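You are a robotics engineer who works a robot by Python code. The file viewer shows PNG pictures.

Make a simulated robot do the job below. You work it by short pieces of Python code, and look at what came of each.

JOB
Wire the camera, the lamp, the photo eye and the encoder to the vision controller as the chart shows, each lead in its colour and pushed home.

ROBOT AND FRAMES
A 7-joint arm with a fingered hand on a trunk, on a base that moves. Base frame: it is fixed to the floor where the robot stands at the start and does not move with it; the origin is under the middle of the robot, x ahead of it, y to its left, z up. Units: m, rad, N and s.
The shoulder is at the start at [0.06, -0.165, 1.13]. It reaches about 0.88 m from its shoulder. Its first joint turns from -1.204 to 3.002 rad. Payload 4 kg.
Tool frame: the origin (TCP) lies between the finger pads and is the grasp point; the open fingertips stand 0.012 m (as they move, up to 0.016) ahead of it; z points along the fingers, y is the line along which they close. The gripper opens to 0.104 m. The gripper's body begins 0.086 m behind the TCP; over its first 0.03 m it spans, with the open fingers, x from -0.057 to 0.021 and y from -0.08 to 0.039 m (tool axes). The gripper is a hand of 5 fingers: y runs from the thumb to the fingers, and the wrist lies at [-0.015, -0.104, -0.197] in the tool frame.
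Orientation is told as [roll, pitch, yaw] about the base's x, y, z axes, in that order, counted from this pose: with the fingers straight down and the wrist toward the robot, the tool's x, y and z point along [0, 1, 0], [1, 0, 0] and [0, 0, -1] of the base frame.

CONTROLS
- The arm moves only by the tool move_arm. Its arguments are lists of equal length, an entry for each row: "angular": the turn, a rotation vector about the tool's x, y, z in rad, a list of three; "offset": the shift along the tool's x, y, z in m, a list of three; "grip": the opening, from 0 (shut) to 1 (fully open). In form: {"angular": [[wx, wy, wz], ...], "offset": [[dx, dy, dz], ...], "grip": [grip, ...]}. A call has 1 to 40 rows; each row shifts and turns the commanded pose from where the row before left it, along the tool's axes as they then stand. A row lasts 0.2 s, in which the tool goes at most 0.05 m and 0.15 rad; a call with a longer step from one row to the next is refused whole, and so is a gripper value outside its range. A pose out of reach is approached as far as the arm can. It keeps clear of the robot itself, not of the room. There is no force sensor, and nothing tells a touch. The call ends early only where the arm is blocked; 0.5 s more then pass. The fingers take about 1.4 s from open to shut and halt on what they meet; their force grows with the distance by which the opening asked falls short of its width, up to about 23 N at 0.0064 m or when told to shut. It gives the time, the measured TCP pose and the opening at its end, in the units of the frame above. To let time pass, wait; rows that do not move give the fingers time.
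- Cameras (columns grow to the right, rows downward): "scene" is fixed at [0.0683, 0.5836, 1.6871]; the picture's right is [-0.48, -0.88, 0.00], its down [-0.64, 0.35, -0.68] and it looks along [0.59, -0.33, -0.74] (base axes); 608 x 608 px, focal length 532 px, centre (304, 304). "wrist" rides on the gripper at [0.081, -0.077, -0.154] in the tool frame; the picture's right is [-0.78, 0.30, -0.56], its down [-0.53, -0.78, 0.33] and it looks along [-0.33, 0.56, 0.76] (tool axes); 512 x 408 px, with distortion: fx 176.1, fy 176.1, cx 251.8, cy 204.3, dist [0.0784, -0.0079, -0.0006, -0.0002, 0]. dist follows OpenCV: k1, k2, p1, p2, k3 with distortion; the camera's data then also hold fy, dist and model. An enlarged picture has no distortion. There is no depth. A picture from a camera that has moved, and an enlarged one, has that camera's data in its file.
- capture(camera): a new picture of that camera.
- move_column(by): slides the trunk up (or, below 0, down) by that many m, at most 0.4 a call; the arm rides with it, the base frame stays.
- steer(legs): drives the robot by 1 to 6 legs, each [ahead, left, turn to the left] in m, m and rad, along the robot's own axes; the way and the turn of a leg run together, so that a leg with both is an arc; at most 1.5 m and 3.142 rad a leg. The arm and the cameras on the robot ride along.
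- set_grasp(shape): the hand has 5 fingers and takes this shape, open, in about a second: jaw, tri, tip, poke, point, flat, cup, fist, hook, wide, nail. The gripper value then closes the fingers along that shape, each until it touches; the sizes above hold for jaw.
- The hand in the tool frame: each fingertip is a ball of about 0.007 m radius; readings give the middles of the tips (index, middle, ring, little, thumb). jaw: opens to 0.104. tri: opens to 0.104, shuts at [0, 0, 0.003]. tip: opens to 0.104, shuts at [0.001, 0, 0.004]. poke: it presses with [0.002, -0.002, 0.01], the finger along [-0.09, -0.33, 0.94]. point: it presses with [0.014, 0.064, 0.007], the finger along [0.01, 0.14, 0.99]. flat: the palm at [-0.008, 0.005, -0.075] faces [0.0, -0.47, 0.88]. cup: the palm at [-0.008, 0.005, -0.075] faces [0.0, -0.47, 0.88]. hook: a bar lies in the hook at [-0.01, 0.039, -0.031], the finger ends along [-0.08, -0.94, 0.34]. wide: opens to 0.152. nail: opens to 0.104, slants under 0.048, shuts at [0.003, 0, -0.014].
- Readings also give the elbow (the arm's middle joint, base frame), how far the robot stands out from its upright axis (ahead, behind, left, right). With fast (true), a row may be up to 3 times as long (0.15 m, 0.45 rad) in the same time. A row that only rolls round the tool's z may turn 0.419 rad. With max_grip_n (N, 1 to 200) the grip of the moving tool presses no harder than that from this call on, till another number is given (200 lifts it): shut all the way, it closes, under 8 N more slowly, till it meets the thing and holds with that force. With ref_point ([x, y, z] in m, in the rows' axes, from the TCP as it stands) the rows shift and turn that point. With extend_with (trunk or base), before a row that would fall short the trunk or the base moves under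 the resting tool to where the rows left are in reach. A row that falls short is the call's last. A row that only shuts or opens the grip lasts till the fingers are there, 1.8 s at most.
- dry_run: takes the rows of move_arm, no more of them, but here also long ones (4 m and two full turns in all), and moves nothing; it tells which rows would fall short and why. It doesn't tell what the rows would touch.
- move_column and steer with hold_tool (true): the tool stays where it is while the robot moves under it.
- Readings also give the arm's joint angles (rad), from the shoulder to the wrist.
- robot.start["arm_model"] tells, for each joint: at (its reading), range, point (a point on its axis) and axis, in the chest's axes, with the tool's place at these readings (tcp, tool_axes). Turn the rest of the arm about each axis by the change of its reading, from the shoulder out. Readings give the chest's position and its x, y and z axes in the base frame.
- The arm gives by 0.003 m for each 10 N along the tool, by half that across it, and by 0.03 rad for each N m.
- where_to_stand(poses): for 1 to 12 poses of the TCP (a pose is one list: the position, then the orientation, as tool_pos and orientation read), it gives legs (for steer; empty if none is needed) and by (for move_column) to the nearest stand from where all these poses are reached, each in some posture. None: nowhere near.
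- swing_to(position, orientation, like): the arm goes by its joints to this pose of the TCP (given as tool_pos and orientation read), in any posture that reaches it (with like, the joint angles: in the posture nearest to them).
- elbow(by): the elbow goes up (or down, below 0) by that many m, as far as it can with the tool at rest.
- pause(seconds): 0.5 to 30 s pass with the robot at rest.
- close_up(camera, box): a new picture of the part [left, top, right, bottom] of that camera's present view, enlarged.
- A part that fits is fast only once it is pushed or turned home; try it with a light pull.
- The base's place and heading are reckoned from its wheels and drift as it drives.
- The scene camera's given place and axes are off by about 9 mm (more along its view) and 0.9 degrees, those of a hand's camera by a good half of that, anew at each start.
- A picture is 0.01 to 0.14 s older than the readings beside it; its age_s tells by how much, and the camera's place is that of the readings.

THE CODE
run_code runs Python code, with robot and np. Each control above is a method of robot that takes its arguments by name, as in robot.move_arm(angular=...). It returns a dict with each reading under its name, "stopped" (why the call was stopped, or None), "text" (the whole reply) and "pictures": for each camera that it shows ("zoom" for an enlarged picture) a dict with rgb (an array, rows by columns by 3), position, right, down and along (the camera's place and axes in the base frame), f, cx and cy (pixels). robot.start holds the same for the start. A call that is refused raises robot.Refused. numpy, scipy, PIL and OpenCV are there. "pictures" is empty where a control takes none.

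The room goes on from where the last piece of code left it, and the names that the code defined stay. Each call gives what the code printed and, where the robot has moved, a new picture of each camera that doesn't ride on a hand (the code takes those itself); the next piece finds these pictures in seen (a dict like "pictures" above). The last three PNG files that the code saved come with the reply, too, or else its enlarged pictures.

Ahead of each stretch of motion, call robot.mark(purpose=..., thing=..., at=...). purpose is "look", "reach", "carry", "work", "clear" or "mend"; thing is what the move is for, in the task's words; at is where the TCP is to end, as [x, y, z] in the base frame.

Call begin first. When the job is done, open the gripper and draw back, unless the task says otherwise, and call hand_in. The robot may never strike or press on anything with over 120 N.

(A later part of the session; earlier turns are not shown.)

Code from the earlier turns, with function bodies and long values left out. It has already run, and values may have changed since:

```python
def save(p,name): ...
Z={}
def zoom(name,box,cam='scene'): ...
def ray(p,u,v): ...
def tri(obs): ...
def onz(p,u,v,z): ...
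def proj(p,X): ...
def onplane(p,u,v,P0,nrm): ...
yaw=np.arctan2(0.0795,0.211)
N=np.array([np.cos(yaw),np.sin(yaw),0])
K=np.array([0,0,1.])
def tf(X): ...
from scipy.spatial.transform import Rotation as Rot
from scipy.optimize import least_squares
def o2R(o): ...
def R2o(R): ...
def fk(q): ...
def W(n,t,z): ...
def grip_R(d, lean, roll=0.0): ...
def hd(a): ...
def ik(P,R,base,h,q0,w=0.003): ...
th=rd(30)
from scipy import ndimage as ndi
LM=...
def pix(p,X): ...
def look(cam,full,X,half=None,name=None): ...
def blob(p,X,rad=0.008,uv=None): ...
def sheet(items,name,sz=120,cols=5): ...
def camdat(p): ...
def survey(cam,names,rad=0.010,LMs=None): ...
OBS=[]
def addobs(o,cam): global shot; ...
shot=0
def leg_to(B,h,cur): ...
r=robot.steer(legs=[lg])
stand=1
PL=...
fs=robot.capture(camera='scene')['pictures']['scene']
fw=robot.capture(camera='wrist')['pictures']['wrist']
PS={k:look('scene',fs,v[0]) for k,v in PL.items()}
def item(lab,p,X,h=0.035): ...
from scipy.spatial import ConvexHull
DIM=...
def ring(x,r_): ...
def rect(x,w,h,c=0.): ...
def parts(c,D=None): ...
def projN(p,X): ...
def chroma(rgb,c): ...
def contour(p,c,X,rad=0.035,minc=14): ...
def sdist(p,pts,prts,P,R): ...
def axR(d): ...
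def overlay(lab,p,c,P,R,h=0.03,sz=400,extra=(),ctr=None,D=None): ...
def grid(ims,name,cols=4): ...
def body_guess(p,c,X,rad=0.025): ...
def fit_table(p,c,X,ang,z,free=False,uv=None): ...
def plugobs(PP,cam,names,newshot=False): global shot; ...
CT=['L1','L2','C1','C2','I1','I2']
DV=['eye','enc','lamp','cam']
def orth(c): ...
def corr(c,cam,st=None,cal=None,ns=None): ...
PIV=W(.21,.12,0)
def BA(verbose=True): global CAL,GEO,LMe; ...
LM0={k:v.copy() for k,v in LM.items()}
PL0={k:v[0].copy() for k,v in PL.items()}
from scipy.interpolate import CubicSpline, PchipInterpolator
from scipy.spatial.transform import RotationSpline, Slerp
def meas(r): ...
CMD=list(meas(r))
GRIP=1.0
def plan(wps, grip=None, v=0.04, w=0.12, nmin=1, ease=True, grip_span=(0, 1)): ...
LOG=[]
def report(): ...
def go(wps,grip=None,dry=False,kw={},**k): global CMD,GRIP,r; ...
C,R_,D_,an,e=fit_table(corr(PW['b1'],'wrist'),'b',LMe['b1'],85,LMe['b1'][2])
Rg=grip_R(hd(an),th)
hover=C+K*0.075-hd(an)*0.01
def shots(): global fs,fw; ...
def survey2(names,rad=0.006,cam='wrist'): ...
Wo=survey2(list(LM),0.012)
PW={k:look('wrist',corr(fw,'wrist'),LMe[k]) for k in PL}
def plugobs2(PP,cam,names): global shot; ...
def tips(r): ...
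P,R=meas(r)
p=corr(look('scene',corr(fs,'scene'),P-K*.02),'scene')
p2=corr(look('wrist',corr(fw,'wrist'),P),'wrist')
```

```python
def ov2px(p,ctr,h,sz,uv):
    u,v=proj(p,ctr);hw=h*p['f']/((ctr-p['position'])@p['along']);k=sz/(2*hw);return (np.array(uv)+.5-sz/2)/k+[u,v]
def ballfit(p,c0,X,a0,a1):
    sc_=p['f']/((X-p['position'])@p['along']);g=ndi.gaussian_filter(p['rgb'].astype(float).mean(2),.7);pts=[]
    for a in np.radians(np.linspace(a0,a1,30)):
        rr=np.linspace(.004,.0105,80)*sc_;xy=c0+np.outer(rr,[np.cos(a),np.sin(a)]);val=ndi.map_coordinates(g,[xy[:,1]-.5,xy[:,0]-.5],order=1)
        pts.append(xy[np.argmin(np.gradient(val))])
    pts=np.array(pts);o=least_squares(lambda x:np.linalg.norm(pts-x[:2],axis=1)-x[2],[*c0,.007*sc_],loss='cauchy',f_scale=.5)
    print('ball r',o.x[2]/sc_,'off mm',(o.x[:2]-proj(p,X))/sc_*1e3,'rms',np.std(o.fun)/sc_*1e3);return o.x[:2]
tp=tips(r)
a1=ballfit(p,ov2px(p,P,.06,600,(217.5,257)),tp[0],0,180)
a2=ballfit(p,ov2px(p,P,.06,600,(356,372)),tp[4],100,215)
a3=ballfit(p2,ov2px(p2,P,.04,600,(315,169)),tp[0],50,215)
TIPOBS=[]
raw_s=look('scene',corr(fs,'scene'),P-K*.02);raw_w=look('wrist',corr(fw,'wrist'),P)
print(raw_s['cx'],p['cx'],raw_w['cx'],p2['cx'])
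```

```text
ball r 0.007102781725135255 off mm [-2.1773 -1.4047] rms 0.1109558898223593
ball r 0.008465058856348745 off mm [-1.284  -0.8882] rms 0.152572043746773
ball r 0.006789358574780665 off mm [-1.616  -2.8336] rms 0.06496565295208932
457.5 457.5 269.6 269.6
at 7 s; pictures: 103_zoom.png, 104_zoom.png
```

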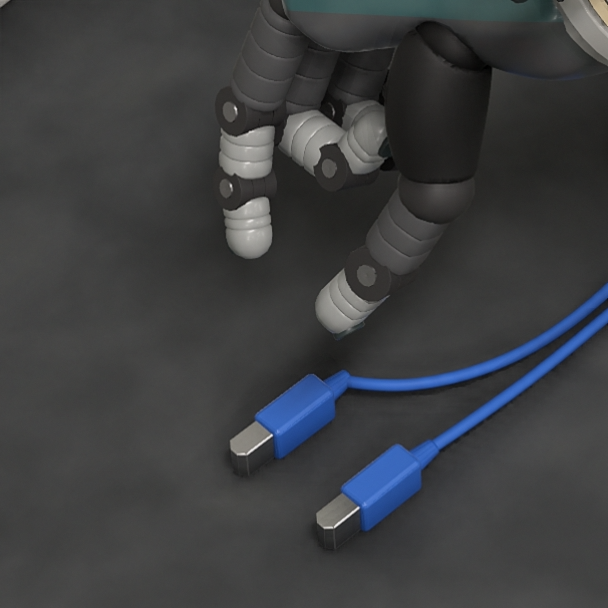

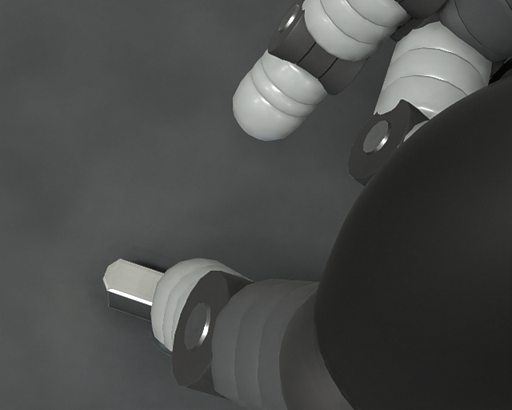

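```python
TIPOBS=[dict(cam='scene',c=camdat(raw_s),stand=1,X=tp[0],uv=a1,sd=.0008),dict(cam='scene',c=camdat(raw_s),stand=1,X=tp[4],uv=a2,sd=.001),dict(cam='wrist',c=camdat(raw_w),stand=1,X=tp[0],uv=a3,sd=.0006)]
def stT(X,b): return Rot.from_rotvec([0,0,b[2]]).as_matrix()@(X-PIV)+PIV+[b[0],b[1],0]
def BA(verbose=True):
    global CAL,LMe,GEO,XBA
    plugs=sorted({o['k'] for o in OBS}-set(LM)); sts=sorted({o['stand'] for o in OBS if o['cam']=='wrist'}-{1}); shots=sorted({o['shot'] for o in OBS if o['cam']=='wrist'})
    def un(x):
        i=12;cal={'wrist':x[:6],'scene':x[6:12],'st':{}}
        for s_ in sts: cal['st'][s_]=x[i:i+3];i+=3
        g=x[i:i+6];i+=6; ps=yaw+g[0];n_=np.array([np.cos(ps),np.sin(ps),0]);t_=np.array([-n_[1],n_[0],0]);O=W(.9255,0,0)+n_*g[1]
        L={k:O+t_*(.029+g[2]-j*(.045+g[3]*.2))+K*(.906+g[4]) for j,k in enumerate(CT)};dn=[]
        for k in DV: a=tf(LM0[k]);L[k]=O+t_*(a[1]+x[i])+K*(a[2]+x[i+1])+n_*x[i+2];dn.append(x[i+2]);i+=3
        zt=.86+g[5]
        for k in plugs: L[k]=np.r_[PL0[k][:2]+x[i:i+2],zt+(.0073 if k[0]=='b' else .006)];i+=2
        ns={s_:x[i+6*j:i+6*j+6] for j,s_ in enumerate(shots)}
        return cal,L,ns,dict(yaw=ps,zt=zt,pitch=.045+g[3]*.2,dn=np.array(dn),n=n_,t=t_)
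    nx=12+3*len(sts)+6+12+2*len(plugs)+6*len(shots)
    def err(c,X,u,v,oc):
        q=X-c['position'];z=q@c['along']
        return np.array([(q@c['right'])/z-(u-oc['cx'])/oc['f'],(q@c['down'])/z-(v-oc['cy'])/oc['f']])*z*z/np.linalg.norm(q)
    def f(x,det=False):
        cal,L,ns,G=un(x);res=[];cache={}
        for o in OBS:
            key=(o['shot'],o['cam'])
            if key not in cache: cache[key]=corr(o['c'],o['cam'],o['stand'],cal,ns.get(o['shot']))
            res.append(err(cache[key],L[o['k']],o['u'],o['v'],o['c'])/(.00012 if o['k'] in LM else .0003))
        rt=[err(corr(o['c'],o['cam'],o['stand'],cal),stT(o['X'],cal['st'].get(o['stand'],np.zeros(3))),*o['uv'],o['c'])/o['sd'] for o in TIPOBS]
        if det: return np.array(res),np.array(rt)
        pr=[x[:3]/.004,x[3:6]/.007,x[6:9]/.007,x[9:12]/.011,G['dn']/.0005]+[v/[.01,.01,.015] for v in cal['st'].values()]+[v/np.r_[[.0005]*3,[.0015]*3] for v in ns.values()]
        return np.r_[np.ravel(res),np.ravel(rt),np.concatenate(pr)]
    o=least_squares(f,np.zeros(nx),x_scale=.001,loss='soft_l1',f_scale=2.,max_nfev=25);CAL,LMe,ns,GEO=un(o.x);GEO['ns']=ns
    cov=np.linalg.pinv(o.jac.T@o.jac);sd=np.sqrt(np.diag(cov));e,et=f(o.x,True)
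    if verbose:
        print('wrist',CAL['wrist'],'+-',sd[:6]);print('scene',CAL['scene']);print('stands',CAL['st'])
        j=12+3*len(sts);print('yaw',np.degrees(GEO['yaw']),'zt %.4f +- %.4f'%(GEO['zt'],sd[j+5]),'pitch',GEO['pitch'],'dn',GEO['dn'],'rms',np.sqrt((e**2).mean()),'tips',et.ravel())
        print({k:tf(v) for k,v in LMe.items()}); print('bad',[(o_['shot'],o_['k'],np.round(a,1)) for o_,a in zip(OBS,e) if np.abs(a).max()>3]);print('last noise',ns[shots[-1]]*1e3)
BA()
for k in ['b1','b2']:
    C,R_,D_,an,e=fit_table(corr(PS[k],'scene'),'b',LMe[k],85,LMe[k][2],True);print(k,tf(C),an,D_,e)
pc=corr(PW['b2'],'wrist');C,R_,D_,an,e=fit_table(pc,'b',LMe['b2'],85,LMe['b2'][2],True);print(tf(C),an,D_,e)
ims=[overlay('b2',pc,'b',C+R_[:,0]*D_['L']/2,R_,sz=500,D=D_)]
pc=corr(PW['r1'],'wrist');C,R_,D_,an,e=fit_table(pc,'r',LMe['r1'],56,LMe['r1'][2],True);print(tf(C),an,D_,e)
ims+=[overlay('r1',pc,'r',C+R_[:,0]*D_['L']/2,R_,sz=500,D=D_)];grid(ims,'s1.png',2)
```

```text
wrist [ 0.0048  0.0042  0.0001  0.0037 -0.0014  0.0083] +- [0.0007 0.0008 0.0018 0.0024 0.0019 0.0031]
scene [ 0.0022 -0.0008  0.0002 -0.0018 -0.0099  0.0067]
stands {0: array([0.0009, 0.0018, 0.0064])}
yaw 21.353631701210244 zt 0.8507 +- 0.0016 pitch 0.046044469799175244 dn [-0.0001 -0.0001 -0.0001 -0.0001] rms 0.2582124981661629 tips [ 0.0383  0.5975 -0.9401  0.0646  0.7515  0.5235]
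{'L1': array([0.9382, 0.0304, 0.9001]), 'L2': array([ 0.9388, -0.0156,  0.9001]), 'C1': array([ 0.9394, -0.0617,  0.9001]), 'C2': array([ 0.9399, -0.1077,  0.9001]), 'I1': array([ 0.9405, -0.1537,  0.9001]), 'I2': array([ 0.9411, -0.1998,  0.9001]), 'eye': array([ 0.943 , -0.3646,  0.8953]), 'enc': array([ 0.945 , -0.5245,  0.8952]), 'lamp': array([0.9361, 0.1957, 0.8952]), 'cam': array([0.9341, 0.356 , 0.9886]), 'b1': array([0.7261, 0.0829, 0.858 ]), 'b2': array([0.6859, 0.0863, 0.858 ]), 'g1': array([0.5817, 0.3692, 0.8567]), 'g2': array([0.5408, 0.3713, 0.8567]), 'r1': array([0.7026, 0.2712, 0.8567]), 'r2': array([0.6695, 0.2931, 0.8567]), 'y1': array([ 0.5834, -0.3719,  0.8567]), 'y2': array([ 0.555 , -0.4004,  0.8567])}
bad []
last noise [ 0.0069 -0.0552 -0.0266  0.2195  0.686   0.516 ]
b1 [0.726  0.0829 0.858 ] 85.09574066104271 {'w': np.float64(0.005673057763032391), 'h': np.float64(0.007250273042789631), 'L': np.float64(0.024898951610913392), 'pw': 0.004, 'ph': 0.006, 'lp': 0.0132} 0.1089875111134988
b2 [0.6859 0.0858 0.858 ] 85.1980074097506 {'w': np.float64(0.00529334043236054), 'h': np.float64(0.00798535356150273), 'L': np.float64(0.024829666967370788), 'pw': 0.004, 'ph': 0.006, 'lp': 0.0132} 0.1048928493503229
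[0.6862 0.0859 0.858 ] 85.22779046951038 {'w': np.float64(0.005587048758436613), 'h': np.float64(0.008990226989988389), 'L': np.float64(0.025726723301582148), 'pw': 0.004, 'ph': 0.006, 'lp': 0.0132} 0.03936967988597799
[0.7029 0.2713 0.8567] 56.49465132584656 {'R': np.float64(0.006168367923348887), 'L': np.float64(0.02657533108522807), 'rp': 0.00275, 'lp': 0.0095} 0.04786031934764889
at 7 s; pictures: s1.png
```

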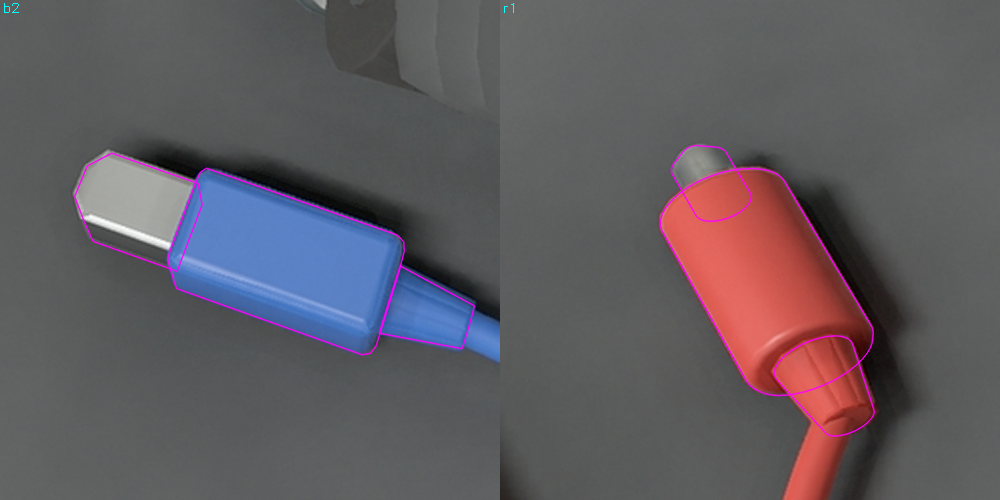

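```python
for c in 'rgy': DIM[c].update(R=.0061,L=.0264)
DIM['b'].update(w=.0056,h=.008,L=.0255,lp=.0132)
CMD=list(meas(r)); d=hd(85.15); Rg=grip_R(d,th)
G=LMe['b1']-d*.0017; G[2]=GEO['zt']+.0138
go([(G,Rg)],v=0.03,nmin=4)
def view(X=None,h=.045,extra=(),name='s1.png'):
    global vs,vw
    shots();P,R=meas(r);X=P if X is None else X
    vs=corr(look('scene',corr(fs,'scene'),X),'scene'); vw=corr(look('wrist',corr(fw,'wrist'),X),'wrist')
    grid([overlay('s',vs,None,P,R,h=h,sz=600,extra=extra,ctr=X),overlay('w',vw,None,P,R,h=h*.8,sz=600,extra=extra,ctr=X)],name,2)
view()
```

```text
t 7.8 stop None tcp [0.7286 0.0821 0.8647] err mm [2.7116 0.9003 0.1662] rot [ 0.0004 -0.     -0.0017] gap 0.0243 
  q [1.302, 0.951, -1.602, 2.136, -2.494, 0.892, -1.391] idx [-0.0006, 0.0194, 0.0042] th [0.0003, -0.0218, 0.0028] chest z 1.1317
at 8 s; pictures: scene, w.png, s1.png
```

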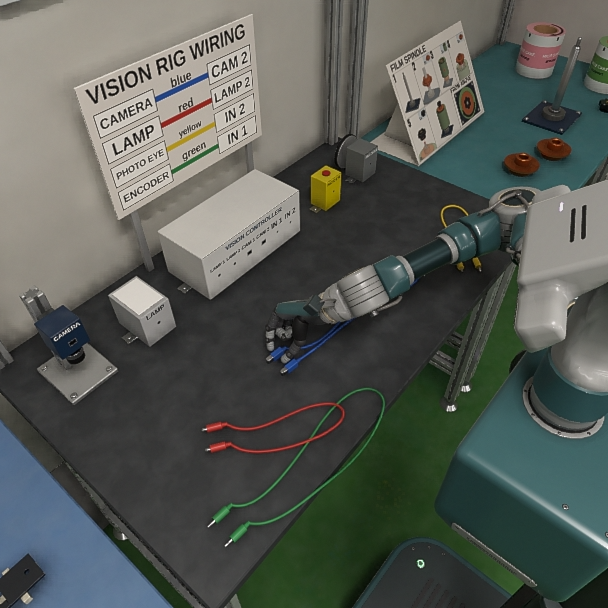

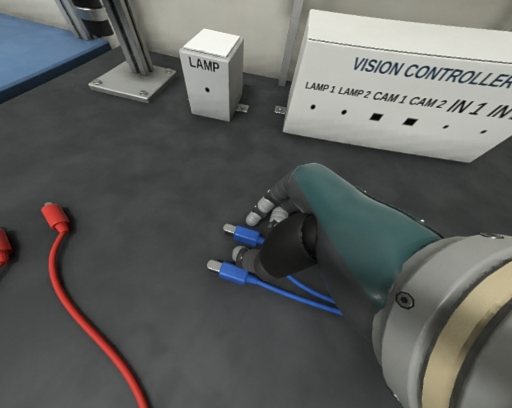

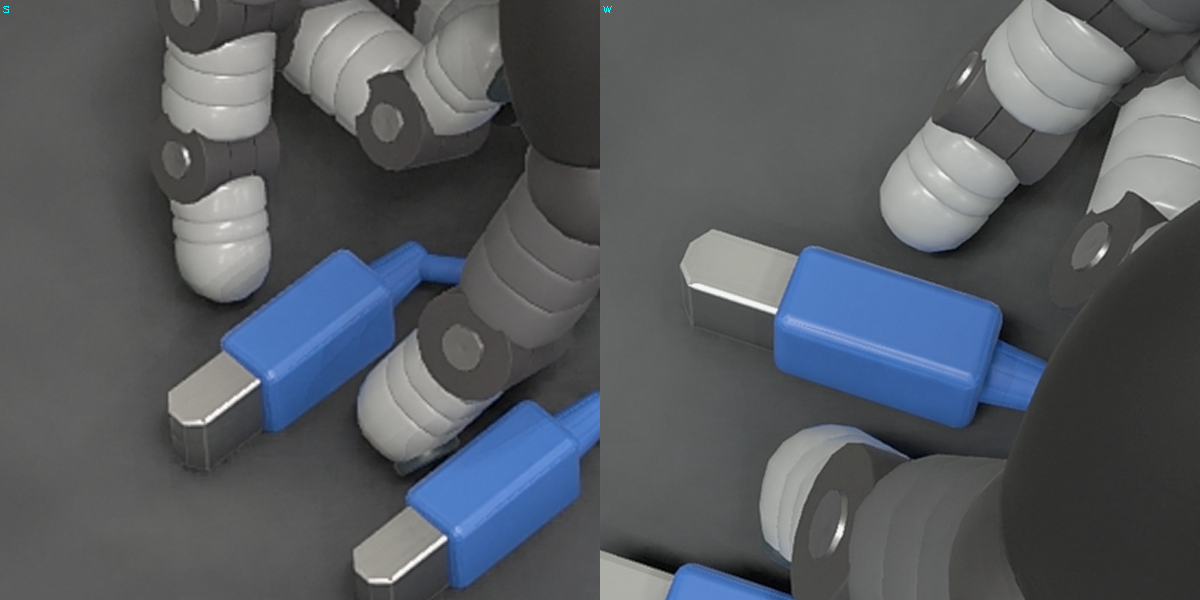

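```python
Wo=survey2(list(LM),0.006);print(list(Wo));addobs(Wo,'wrist')
PW={k:look('wrist',corr(fw,'wrist'),LMe[k]) for k in ['b1','b2','r1']}
plugobs2(PW,'wrist',['b1','b2','r1'])
P,R=meas(r);tp=tips(r)
a1=ballfit(vs,ov2px(vs,P,.045,600,(222,255)),tp[0],40,180);a2=ballfit(vs,ov2px(vs,P,.045,600,(410,410)),tp[4],110,215)
raw_s=look('scene',corr(fs,'scene'),P)
TIPOBS+=[dict(cam='scene',c=camdat(raw_s),stand=1,X=tp[0],uv=a1,sd=.0008),dict(cam='scene',c=camdat(raw_s),stand=1,X=tp[4],uv=a2,sd=.001)]
BA(); print('tips above table',tp[:,2]-GEO['zt'],'plug in tool',R.T@(LMe['b1']-P))
```

```text
['L1', 'L2', 'C1', 'C2', 'I1', 'I2', 'lamp']
b1 wrist [0.7263 0.0827 0.858 ] 85.2 0.151
b2 wrist [0.6862 0.0859 0.858 ] 85.0 0.089
r1 wrist [0.7028 0.2713 0.8567] 56.4 0.143
ball r 0.007324793793575506 off mm [2.7179 0.4863] rms 0.10993945696138538
ball r 0.008243753105572767 off mm [3.2414 1.3856] rms 0.07856494098962094
wrist [ 0.0047  0.0041  0.0016  0.0053 -0.0015  0.007 ] +- [0.0007 0.0007 0.0016 0.0021 0.0018 0.0028]
scene [ 0.0024  0.      0.0021 -0.0008 -0.0112  0.0058]
stands {0: array([0.0013, 0.0024, 0.0061])}
yaw 21.470425234867108 zt 0.8500 +- 0.0014 pitch 0.04603523866415875 dn [-0.0001 -0.0001 -0.0001 -0.0001] rms 0.2675442965193752 tips [ 1.3364  0.8548  0.1013  0.3174  0.7729  1.5005 -2.0464 -0.1873 -2.1565 -0.9928]
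{'L1': array([0.9396, 0.0308, 0.8997]), 'L2': array([ 0.9403, -0.0152,  0.8997]), 'C1': array([ 0.9409, -0.0612,  0.8997]), 'C2': array([ 0.9416, -0.1073,  0.8997]), 'I1': array([ 0.9422, -0.1533,  0.8997]), 'I2': array([ 0.9429, -0.1993,  0.8997]), 'eye': array([ 0.9452, -0.3642,  0.8948]), 'enc': array([ 0.9475, -0.5241,  0.8948]), 'lamp': array([0.9371, 0.1961, 0.8947]), 'cam': array([0.9348, 0.3562, 0.988 ]), 'b1': array([0.7276, 0.0829, 0.8573]), 'b2': array([0.6875, 0.0862, 0.8573]), 'g1': array([0.5828, 0.3688, 0.856 ]), 'g2': array([0.5419, 0.3709, 0.856 ]), 'r1': array([0.7038, 0.271 , 0.856 ]), 'r2': array([0.6707, 0.2929, 0.856 ]), 'y1': array([ 0.5858, -0.372 ,  0.856 ]), 'y2': array([ 0.5574, -0.4005,  0.856 ])}
bad []
last noise [ 0.0381  0.1786  0.0403 -0.0201 -0.6187  0.047 ]
tips above table [0.0108 0.0511 0.0494 0.0496 0.0124] plug in tool [-0.0031 -0.0011  0.0068]
at 8 s; pictures: sheet.png
```

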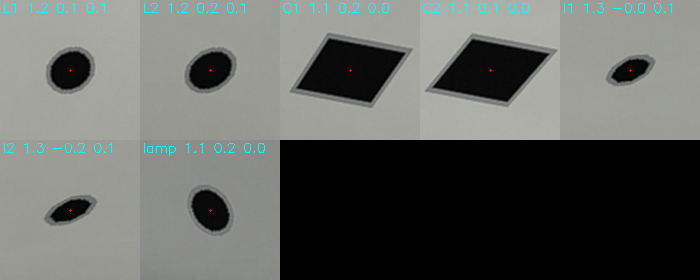

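```python
rc=robot.capture(camera='wrist');print(rc['text']);print(r['tool_pos'],r['time'])
wp=rc['pictures']['wrist'];Pn,Rn=meas(rc)
c0=OBS[[i for i,o in enumerate(OBS) if o['cam']=='wrist'][0]]['c']
CO=Rn.T@(wp['position']-Pn);CR=Rn.T@orth(wp);print(CO)
def tool_from_cam(c): R=orth(c)@CR.T; return np.array(c['position'])-R@CO,R
print('hover from cam',tf(tool_from_cam(TIPOBS[2]['c'])[0]),'read',tf(np.array(LOG[0][2]['tool_pos'])),'cmd',tf(LOG[0][1][0]))
print('now from cam',tf(tool_from_cam(fw)[0]),tf(Pn),'read',tf(np.array(r['tool_pos'])),'cmd',tf(LOG[1][1][0]))
```

```text
taken
[0.6529, 0.3337, 0.8647] 7.8
Traceback (most recent call last):
  File "code23", line 3, in <module>
    wp=rc['pictures']['wrist'];Pn,Rn=meas(rc)
                                     ~~~~^^^^
  File "code16", line 4, in meas
    def meas(r): return np.array(r['tool_pos']),o2R(r['orientation'])
                                 ~^^^^^^^^^^^^
KeyError: 'tool_pos'
at 8 s; pictures: none, as the robot has not moved
```

```python
w0=OBS[[i for i,o in enumerate(OBS) if o['cam']=='wrist'][0]]['c']
R_0=o2R([0.002,0.001,-0.001]);CO=R_0.T@(w0['position']-np.array([0.3767,0.0655,1.2375]));CR=R_0.T@orth(w0);print(CO,CR)
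def tool_from_cam(c): R=orth(c)@CR.T; return np.array(c['position'])-R@CO,R
for nm,c,L_ in(('hover',TIPOBS[2]['c'],LOG[0]),('now',fw,LOG[1]),('now2',wp,LOG[1])):
    Pc,Rc=tool_from_cam(c);print(nm,'from cam',tf(Pc),'read',tf(np.array(L_[2]['tool_pos'])),'cmd',tf(L_[1][0]),'drot',Rot.from_matrix(Rc@o2R(L_[2]['orientation']).T).as_rotvec())
```

```text
[ 0.0804 -0.0781 -0.1541] [[-0.7773 -0.5329 -0.3344]
 [ 0.2962 -0.779   0.5527]
 [-0.555   0.3306  0.7634]]
hover from cam [0.7272 0.0801 0.9344] read [0.7253 0.0789 0.9332] cmd [0.7275 0.0776 0.9324] drot [ 0.0014 -0.0041 -0.0003]
now from cam [0.7281 0.082  0.8649] read [0.7286 0.0821 0.8647] cmd [0.7259 0.0812 0.8645] drot [-0.0004 -0.0032 -0.002 ]
now2 from cam [0.7281 0.082  0.8649] read [0.7286 0.0821 0.8647] cmd [0.7259 0.0812 0.8645] drot [-0.0004 -0.0032 -0.002 ]
at 8 s; pictures: none, as the robot has not moved
```

```python
import time
w1=[o for o in OBS if o['cam']=='wrist' and o['stand']==1][0]['c']
prs=[(w0,[0.3767,0.0655,1.2375],[0.002,0.001,-0.001]),(Z['w_ctrl'],[0.3772,0.0658,1.2376],[0.002,0.001,-0.001]),(w1,[0.4864,0.3834,1.2371],[0.002,0.002,0.364]),(fw,LOG[1][2]['tool_pos'],LOG[1][2]['orientation'])]
cos=[];crs=[]
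for c,P_,o_ in prs:
    R_=o2R(o_);cos.append(R_.T@(c['position']-np.array(P_)));crs.append(R_.T@orth(c));print(cos[-1],Rot.from_matrix(crs[-1]@CR.T).as_rotvec())
CO=np.mean(cos,0);CR=Rot.from_matrix(np.array(crs)).mean().as_matrix()
Ph,Rh=tool_from_cam(TIPOBS[2]['c']);Pn,Rn=tool_from_cam(fw);ft=np.array(r['fingertips'])
for o,(P_,R_),i in zip(TIPOBS,[(Ph,Rh)]*3+[(Pn,Rn)]*2,[0,4,0,0,4]): o['X']=P_+R_@ft[i]
BA(); print('tips above table',(ft@Rn.T+Pn)[:,2]-GEO['zt'],'plug in tool',Rn.T@(LMe['b1']-Pn))
```

```text
[ 0.0804 -0.0781 -0.1541] [0. 0. 0.]
[ 0.0806 -0.0783 -0.154 ] [-0.0009 -0.001  -0.0005]
[ 0.0819 -0.0785 -0.1549] [-0.0022 -0.0006 -0.0031]
[ 0.0806 -0.0792 -0.1539] [-0.0036 -0.0012  0.0002]
wrist [ 0.0043  0.0025  0.0017  0.0048 -0.0011  0.0076] +- [0.0007 0.0007 0.0016 0.0021 0.0018 0.0027]
scene [ 0.0003 -0.0007  0.002  -0.0011 -0.0104  0.0061]
stands {0: array([0.0007, 0.0026, 0.0061])}
yaw 21.426838162510368 zt 0.8507 +- 0.0014 pitch 0.046017620511626875 dn [-0.0001 -0.0001 -0.0001 -0.0001] rms 0.2561423118519418 tips [ 0.1954  0.3194 -0.7815 -0.044   0.6669  0.3191  0.1349  0.6106 -0.4476 -0.2918]
{'L1': array([0.9404, 0.0314, 0.9003]), 'L2': array([ 0.941 , -0.0146,  0.9003]), 'C1': array([ 0.9416, -0.0606,  0.9003]), 'C2': array([ 0.9422, -0.1066,  0.9003]), 'I1': array([ 0.9429, -0.1526,  0.9003]), 'I2': array([ 0.9435, -0.1987,  0.9003]), 'eye': array([ 0.9456, -0.3634,  0.8954]), 'enc': array([ 0.9478, -0.5234,  0.8954]), 'lamp': array([0.938 , 0.1966, 0.8953]), 'cam': array([0.9358, 0.3567, 0.9885]), 'b1': array([0.7285, 0.0836, 0.858 ]), 'b2': array([0.6883, 0.0869, 0.858 ]), 'g1': array([0.584 , 0.3695, 0.8567]), 'g2': array([0.5431, 0.3716, 0.8567]), 'r1': array([0.7048, 0.2717, 0.8567]), 'r2': array([0.6717, 0.2936, 0.8567]), 'y1': array([ 0.5864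, -0.3711,  0.8567]), 'y2': array([ 0.558 , -0.3996,  0.8567])}
bad []
last noise [-0.1271  0.138  -0.041  -0.1394 -0.2635  0.0017]
tips above table [0.0098 0.0501 0.0484 0.0487 0.0114] plug in tool [-0.0016  0.0002  0.0065]
at 8 s; pictures: none, as the robot has not moved
```

```python
def settle(t=0.7):
    global NOW,fw
    time.sleep(t);fw=robot.capture(camera='wrist')['pictures']['wrist'];NOW=tool_from_cam(fw)
    print('settled',tf(NOW[0]),'err mm',tf(NOW[0]-CMD[0])*1e3,'rot',tf(Rot.from_matrix(NOW[1]@CMD[1].T).as_rotvec()))
def setgrip(g,n=1,**kw):
    global r,GRIP
    r=robot.move_arm(angular=[[0,0,0]]*n,offset=[[0,0,0]]*n,grip=[g]*n,**kw);GRIP=g;report()
CMD=[Pn,Rn]
robot.mark(purpose='reach',thing='blue lead, plug for CAM 2',at=[float(a) for a in Pn])
setgrip(0.0);settle()
def view(X=None,h=.045,extra=(),name='s1.png'):
    global vs,vw
    shots();P,R=NOW;X=P if X is None else X
    vs=corr(look('scene',corr(fs,'scene'),X),'scene'); vw=corr(look('wrist',corr(fw,'wrist'),X),'wrist')
    grid([overlay('s',vs,None,P,R,h=h,sz=600,extra=extra,ctr=X),overlay('w',vw,None,P,R,h=h*.8,sz=600,extra=extra,ctr=X)],name,2)
view()
```

```text
t 9.3 stop None tcp [0.7285 0.0821 0.8651] err mm [0.3985 0.3401 0.7039] rot [0.0006 0.0011 0.0019] gap 0.0064 
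  q [1.302, 0.951, -1.602, 2.136, -2.494, 0.892, -1.391] idx [0.0014, 0.0099, 0.0049] th [-0.0006, -0.01, 0.0022] chest z 1.1317
settled [0.7281 0.0819 0.8648] err mm [-0.0718  0.1027  0.4364] rot [-0.0002 -0.0005 -0.0003]
at 9 s; pictures: scene, w.png, s1.png
```

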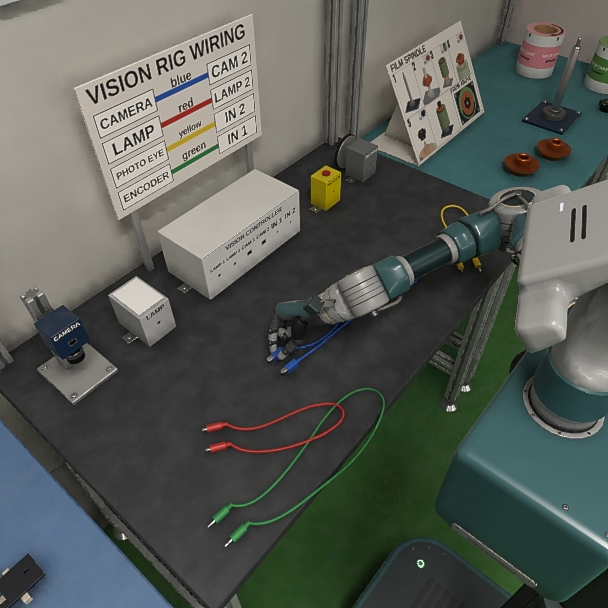

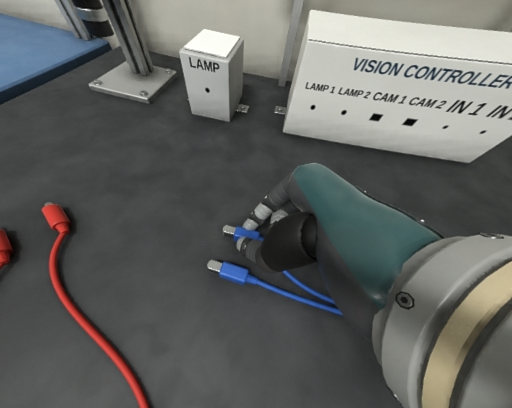

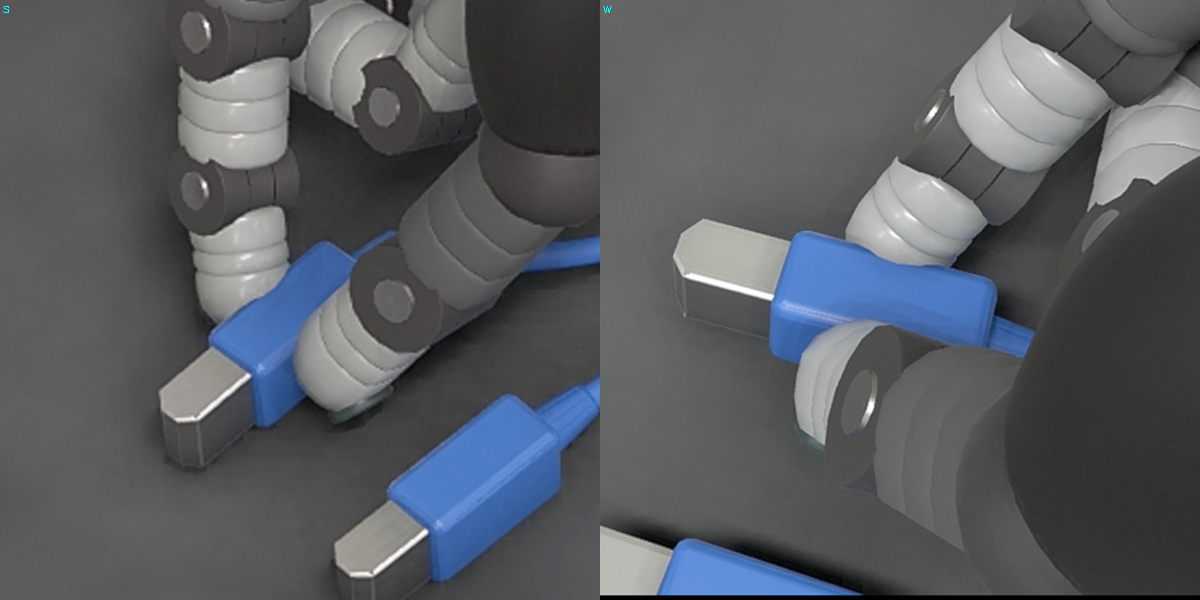

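```python
def pin_edges(p,c,P,R,sr=.0009,thr=12):
    body,rel,pin=parts(c);sc_=p['f']/((P-p['position'])@p['along'])
    q=projN(p,pin@R.T+P);q=q[ConvexHull(q).vertices];q=np.vstack([q,q[:1]])
    L_=np.r_[0,np.cumsum(np.linalg.norm(np.diff(q,axis=0),axis=1))];ss=np.arange(0,L_[-1],.0005*sc_)
    pts=np.c_[np.interp(ss,L_,q[:,0]),np.interp(ss,L_,q[:,1])];j=np.clip(np.searchsorted(L_,ss,'right')-1,0,len(q)-2);e=q[j+1]-q[j];nr=np.c_[e[:,1],-e[:,0]]/np.linalg.norm(e,axis=1)[:,None]
    ok=sdist(p,pts,[body],P,R)>.001*sc_;im=ndi.gaussian_filter(p['rgb'].astype(float).mean(2),.6);out=[]
    rr=np.linspace(sr,-sr,41)*sc_
    for a,n_ in zip(pts[ok],nr[ok]):
        xy=a+np.outer(rr,n_);v=ndi.map_coordinates(im,[xy[:,1]-.5,xy[:,0]-.5],order=1,mode='nearest');dv=np.abs(v-v[0])
        if dv.max()<thr: continue
        i=np.argmax(dv>thr);g=np.abs(np.gradient(v))
        while i<len(g)-2 and g[i+1]>g[i]: i+=1
        while i>1 and g[i-1]>g[i]: i-=1
        if 2<i<38: out.append(xy[i])
    return np.array(out).reshape(-1,2),sc_
def fit_plug(views,c,P,R,sp=.003,sa=.12,usepin=True,verbose=True):
    P0,R0_=P.copy(),R.copy();L=DIM[c]['L'];C0=P0-R0_[:,0]*L/2
    def un(x): R=R0_@Rot.from_rotvec(x[3:]*.05).as_matrix();return C0+x[:3]*1e-3+R[:,0]*L/2,R
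    cs=[contour(p,c,C0,.026) for p in views];x=np.zeros(6);prt=parts(c)
    for it,fs_ in enumerate((1.,.4,.2,.15,.12)):
        P,R=un(x);pe=[pin_edges(p,c,P,R) if (usepin and it>=2) else (np.zeros((0,2)),1) for p in views]
        sel=[pts[np.abs(sdist(p,pts,prt[:2],P,R))/s_<(.004,.002,.0008,.0005,.0005)[it]] if len(pts) else pts for p,(pts,s_) in zip(views,cs)]
        def f(x):
            P,R=un(x);o=[]
            for p,pts,(_,s_),(ep,_2) in zip(views,sel,cs,pe):
                if len(pts): o.append(sdist(p,pts,prt[:2],P,R)/s_*1e3)
                if len(ep): o.append(sdist(p,ep,prt[2:],P,R)/s_*1e3)
            pri=np.r_[x[:3]*1e-3/sp,x[3]*.05/(sa if c=='b' else .001),x[4:]*.05/sa]*.3
            return np.r_[np.concatenate(o),np.repeat(pri/3,9)]
        o=least_squares(f,x,loss='cauchy',f_scale=fs_);x=o.x
    P,R=un(x)
    if verbose: print('fit pts',[len(a) for a in sel],[len(a[0]) for a in pe],'med',np.median(abs(o.fun[:-54])).round(3),'shift mm',tf(x[:3]),'turn deg',np.degrees(x[3:]*.05))
    return P,R
def inhand(c,HP,HR,cams=('scene','wrist'),extra=(),h=.028,**k):
    global vs,vw
    shots();Pt,Rt=NOW;P=Pt+Rt@HP;R=Rt@HR
    vs=look('scene',corr(fs,'scene'),P); vs=corr(vs,'scene') if vs else None; vw=corr(look('wrist',corr(fw,'wrist'),P),'wrist')
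    P,R=fit_plug([{'scene':vs,'wrist':vw}[a] for a in cams],c,P,R,**k)
    grid([overlay(n_,v_,c,P,R,h=h,sz=600,extra=extra,ctr=P) for n_,v_ in(('s',vs),('w',vw)) if v_],'s1.png',2)
    HP=Rt.T@(P-Pt);HR=Rt.T@R
    print('face',tf(P),'axis',tf(R[:,0]),'z-axis',tf(R[:,2]),'| in tool',HP,HR[:,0],HR[:,2]);return HP,HR,P,R
Rp=axR(d);Pp=LMe['b1']+d*DIM['b']['L']/2
HP,HR,Pp,Rp=inhand('b',NOW[1].T@(Pp-NOW[0]),NOW[1].T@Rp)
```

```text
fit pts [53, 156] [36, 39] med 0.115 shift mm [-0.1423  0.1385 -0.253 ] turn deg [-1.4884 -1.1174  3.295 ]
face [0.7287 0.0965 0.858 ] axis [0.0269 0.9995 0.0187] z-axis [-0.027  -0.018   0.9995] | in tool [ 0.0092 -0.0007  0.0132] [ 0.8738 -0.0615  0.4824] [ 0.4819 -0.0237 -0.8759]
at 9 s; pictures: w.png, s1.png
```

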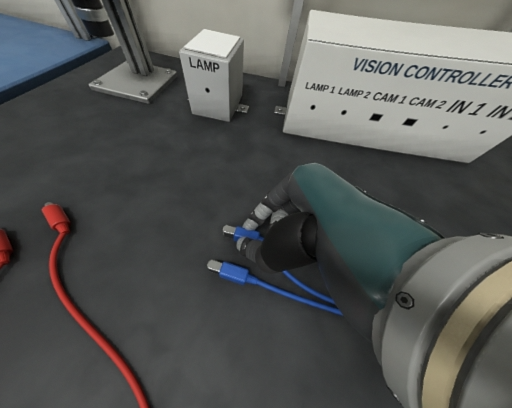

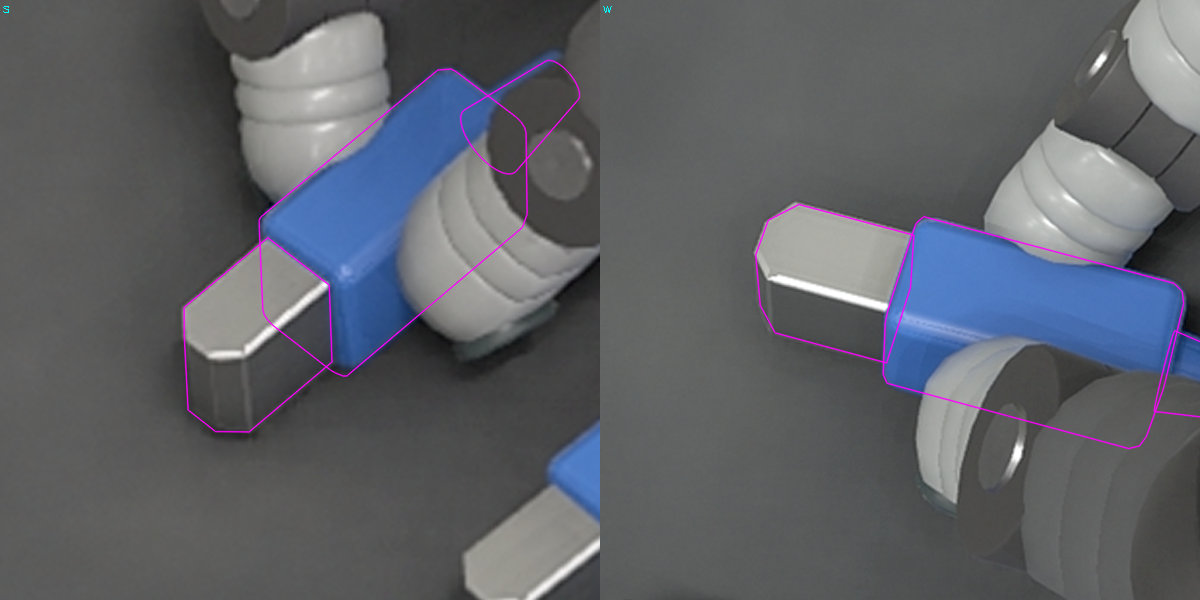

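```python
HPTS=np.array([[0,.01,.004,.007],[0,-.01,.002,.0085],[.003,.026,-.03,.009],[.008,.032,-.065,.009],[-.01,.032,-.035,.009],[-.028,.031,-.038,.009],[-.046,.028,-.048,.009],[-.049,.031,-.075,.009],[-.01,.012,-.021,.009],[-.027,.010,-.029,.009],[-.042,.005,-.037,.009],[.003,-.035,-.05,.02],[0,-.04,-.10,.026],[-.015,-.072,-.153,.045],[-.015,-.104,-.197,.05],[.081,-.077,-.154,.025]])
def tg(X): return np.array([X@GEO['n'],X@GEO['t'],X[2]])
def boxes():
    n0=tg(LMe['C2'])[0];zt=GEO['zt'];tt=lambda k:tg(LMe[k])[1]
    return {'ctrl':([n0,tt('I2')-.036,zt],[n0+.15,tt('L1')+.036,zt+.118]),'lamp':([n0,tt('lamp')-.034,zt],[n0+.085,tt('lamp')+.034,zt+.105]),'eye':([n0,tt('eye')-.03,zt],[n0+.055,tt('eye')+.03,zt+.1]),
     'enc':([n0,tt('enc')-.035,zt],[n0+.11,tt('enc')+.05,zt+.1]),'cam':([n0,tt('cam')-.029,zt+.06],[n0+.12,tt('cam')+.029,zt+.185]),'table':([.5,-.68,.8],[1.15,.46,zt])}
def clearance(wps,**k):
    rows,_,_=plan(wps,**k);P,R=CMD;out={}
    for j,(a,o) in enumerate(zip(rows['angular'],rows['offset'])):
        P=P+R@o;R=R@Rot.from_rotvec(a).as_matrix()
        Q=np.array([tg(stT(P+R@h[:3],CAL['st'].get(stand,np.zeros(3)))) for h in HPTS])
        for nm,(lo,hi) in boxes().items():
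            dd=np.linalg.norm(np.maximum(0,np.maximum(np.array(lo)-Q,Q-hi)),axis=1)-HPTS[:,3];i=dd.argmin()
            if nm not in out or dd[i]<out[nm][0]: out[nm]=(round(float(dd[i]),4),j,int(i))
    print({a:b for a,b in out.items() if b[0]<.05})
def target(k,off,roll=None,c='b',dz=0):
    # tool pose that puts the plug's front face 'off' before socket k
    n_=GEO['n']
    if c=='b': R=Rot.from_rotvec(n_*np.pi/2).as_matrix()@axR(n_)@HR.T
    else:
        a=HR[:,0];y=np.array([0,1,0.])-a*a[1];y/=np.linalg.norm(y);A=np.array([a,y,np.cross(a,y)]).T
        yw=Rot.from_rotvec(n_*roll).as_matrix()@(-GEO['t']);R=np.array([n_,yw,np.cross(n_,yw)]).T@A.T
    return LMe[k]-n_*off+K*dz-R@HP,R
def mid(A,B,f,dz=0,fr=None):
    return A[0]+(B[0]-A[0])*f+K*dz,Slerp([0,1],Rot.from_matrix([A[1],B[1]]))(f if fr is None else fr).as_matrix()
A=(CMD[0]+K*.025,CMD[1]);B=target('C2',.0132+.022,dz=.008)
wps=[A,mid(A,B,.5,.035),B]
clearance(wps);go(wps,dry=True)
C_=target('C2',0);clearance(wps+[C_]);go(wps+[C_],dry=True)
```

```text
{'ctrl': (0.0396, 19, 1), 'eye': (0.0472, 19, 15), 'table': (0.0167, 19, 3)}
20 rows every row is in reach
fingertips at the last pose, as now bent (base frame): [[0.876, 0.211, 0.898], [0.859, 0.156, 0.912], [0.843, 0.15, 0.917], [0.831, 0.146, 0.918], [0.876, 0.209, 0.918]]
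{'ctrl': (0.0044, 20, 1), 'eye': (0.0262, 20, 15), 'table': (0.0087, 20, 3)}
21 rows every row is in reach
fingertips at the last pose, as now bent (base frame): [[0.909, 0.224, 0.889], [0.893, 0.169, 0.903], [0.876, 0.163, 0.908], [0.864, 0.159, 0.909], [0.909, 0.222, 0.909]]
at 9 s; pictures: scene
```

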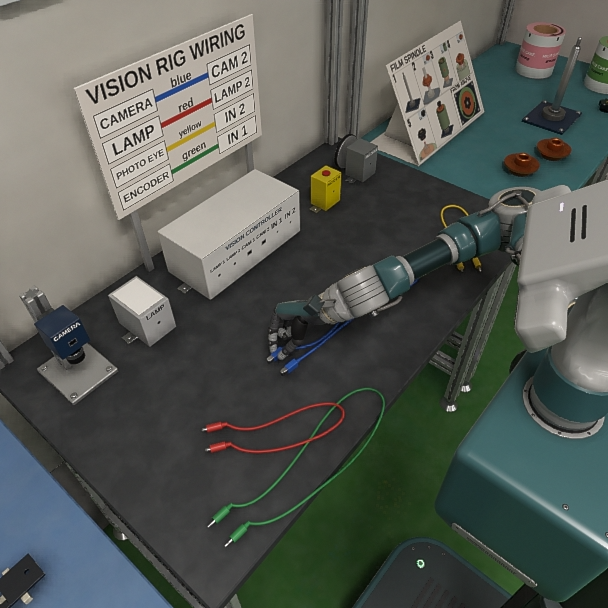

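```python
robot.mark(purpose='carry',thing='blue lead to CAM 2',at=[float(a) for a in C_[0]])
go(wps,v=.035);settle()
HP,HR,Pp,Rp=inhand('b',HP,HR,extra=[LMe['C2']],h=.045)
```

```text
t 13.9 stop None tcp [ 0.8924 -0.1143  0.9066] err mm [-0.2166  0.136  -1.7   ] rot [-0.0002 -0.0033  0.0013] gap 0.0057 
  q [1.196, 0.958, -1.297, 1.126, -0.873, 1.028, -1.213] idx [0.0014, 0.0099, 0.0049] th [0.0015, -0.0108, 0.0032] chest z 1.133
settled [ 0.8911 -0.1151  0.907 ] err mm [-1.492  -0.6926 -1.3384] rot [-0.0021 -0.0031  0.0047]
fit pts [87, 128] [40, 31] med 0.12 shift mm [ 0.4433 -0.1385  1.1476] turn deg [15.4795 -0.9029 -1.364 ]
face [ 0.906  -0.108   0.9078] axis [ 0.9997  0.0059 -0.0225] z-axis [-0.0002 -0.9643 -0.2647] | in tool [ 0.0097 -0.0015  0.0132] [ 0.8811 -0.0362  0.4716] [ 0.4654  0.2444 -0.8507]
at 14 s; pictures: scene, w.png, s1.png
```

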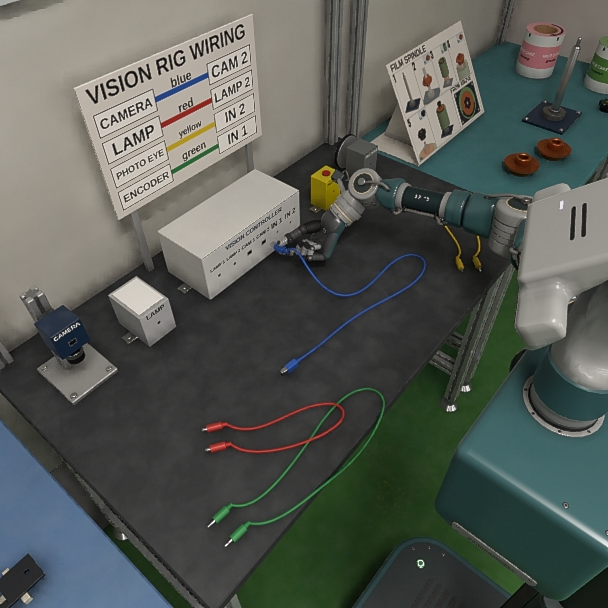

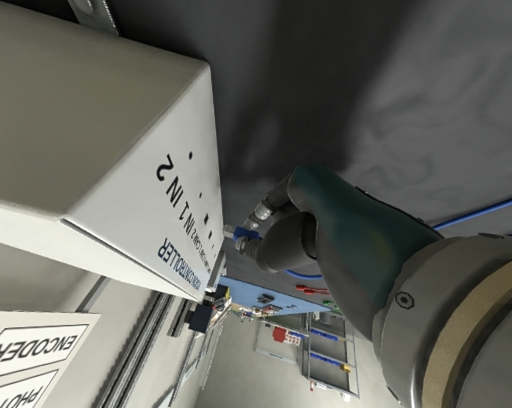

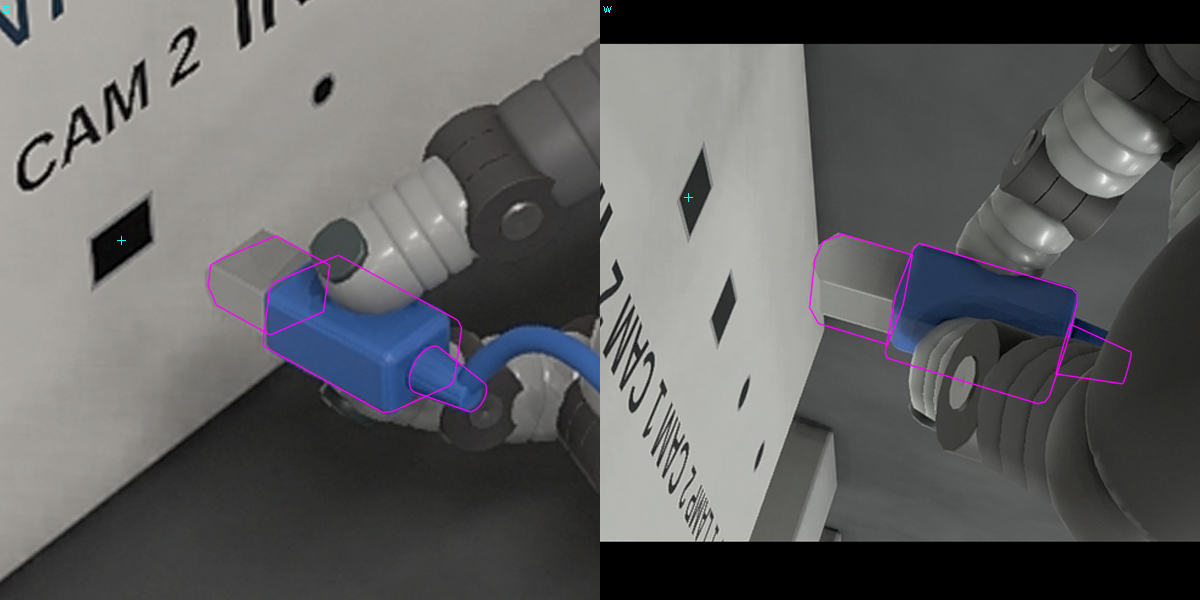

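```python
Wo=survey2(CT,0.003);print(list(Wo));addobs(Wo,'wrist');BA()
HP=np.array([0.0092,-0.0007,0.0132]);a=np.array([0.8738,-0.0615,0.4824]);b=np.array([0.4819,-0.0237,-0.8759]);HR=Rot.from_matrix(np.array([a,np.cross(b,a),b]).T).as_matrix()
def pics(X,ns=None):
    global vs,vw
    shots();vs=look('scene',corr(fs,'scene'),X); vs=corr(vs,'scene') if vs else None; vw=corr(look('wrist',corr(fw,'wrist'),X),'wrist',ns=ns)
ns=GEO['ns'][shot];Pp=NOW[0]+NOW[1]@HP;Rp=NOW[1]@HR;pics(Pp,ns)
grid([overlay(n_,v_,c_,Pp,Rp,h=.024,sz=600,ctr=Pp) for c_ in(None,'b') for n_,v_ in(('s',vs),('w',vw))],'s1.png',2)
```

```text
['L1', 'L2', 'C1', 'C2', 'I1', 'I2']
wrist [ 0.004   0.0032  0.0024  0.0062 -0.0013  0.0072] +- [0.0004 0.0005 0.001  0.0015 0.0011 0.0018]
scene [ 0.0009  0.0001  0.0029 -0.0006 -0.0108  0.0058]
stands {0: array([0.0007, 0.0027, 0.0056])}
yaw 21.477061887146895 zt 0.8501 +- 0.0006 pitch 0.0460164446657275 dn [-0.0001 -0.0001 -0.0001 -0.0001] rms 0.2685426832651847 tips [ 0.0003 -0.0947 -0.9259 -0.3551  1.1414 -0.2491 -0.048   0.2844 -0.5835 -0.5304]
{'L1': array([0.9402, 0.0314, 0.8998]), 'L2': array([ 0.9409, -0.0146,  0.8998]), 'C1': array([ 0.9416, -0.0606,  0.8998]), 'C2': array([ 0.9422, -0.1066,  0.8998]), 'I1': array([ 0.9429, -0.1526,  0.8998]), 'I2': array([ 0.9436, -0.1986,  0.8998]), 'eye': array([ 0.9459, -0.3634,  0.8949]), 'enc': array([ 0.9482, -0.5234,  0.8949]), 'lamp': array([0.9378, 0.1965, 0.8948]), 'cam': array([0.9354, 0.3565, 0.988 ]), 'b1': array([0.7285, 0.0835, 0.8574]), 'b2': array([0.6883, 0.0868, 0.8574]), 'g1': array([0.5838, 0.3691, 0.8561]), 'g2': array([0.543 , 0.3712, 0.8561]), 'r1': array([0.7047, 0.2714, 0.8561]), 'r2': array([0.6716, 0.2933, 0.8561]), 'y1': array([ 0.5868, -0.3712,  0.8561]), 'y2': array([ 0.5584, -0.3998,  0.8561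])}
bad []
last noise [ 0.3592  0.4701  0.1239 -0.1734 -0.4945 -1.8588]
at 14 s; pictures: sheet.png, w.png, s1.png
```

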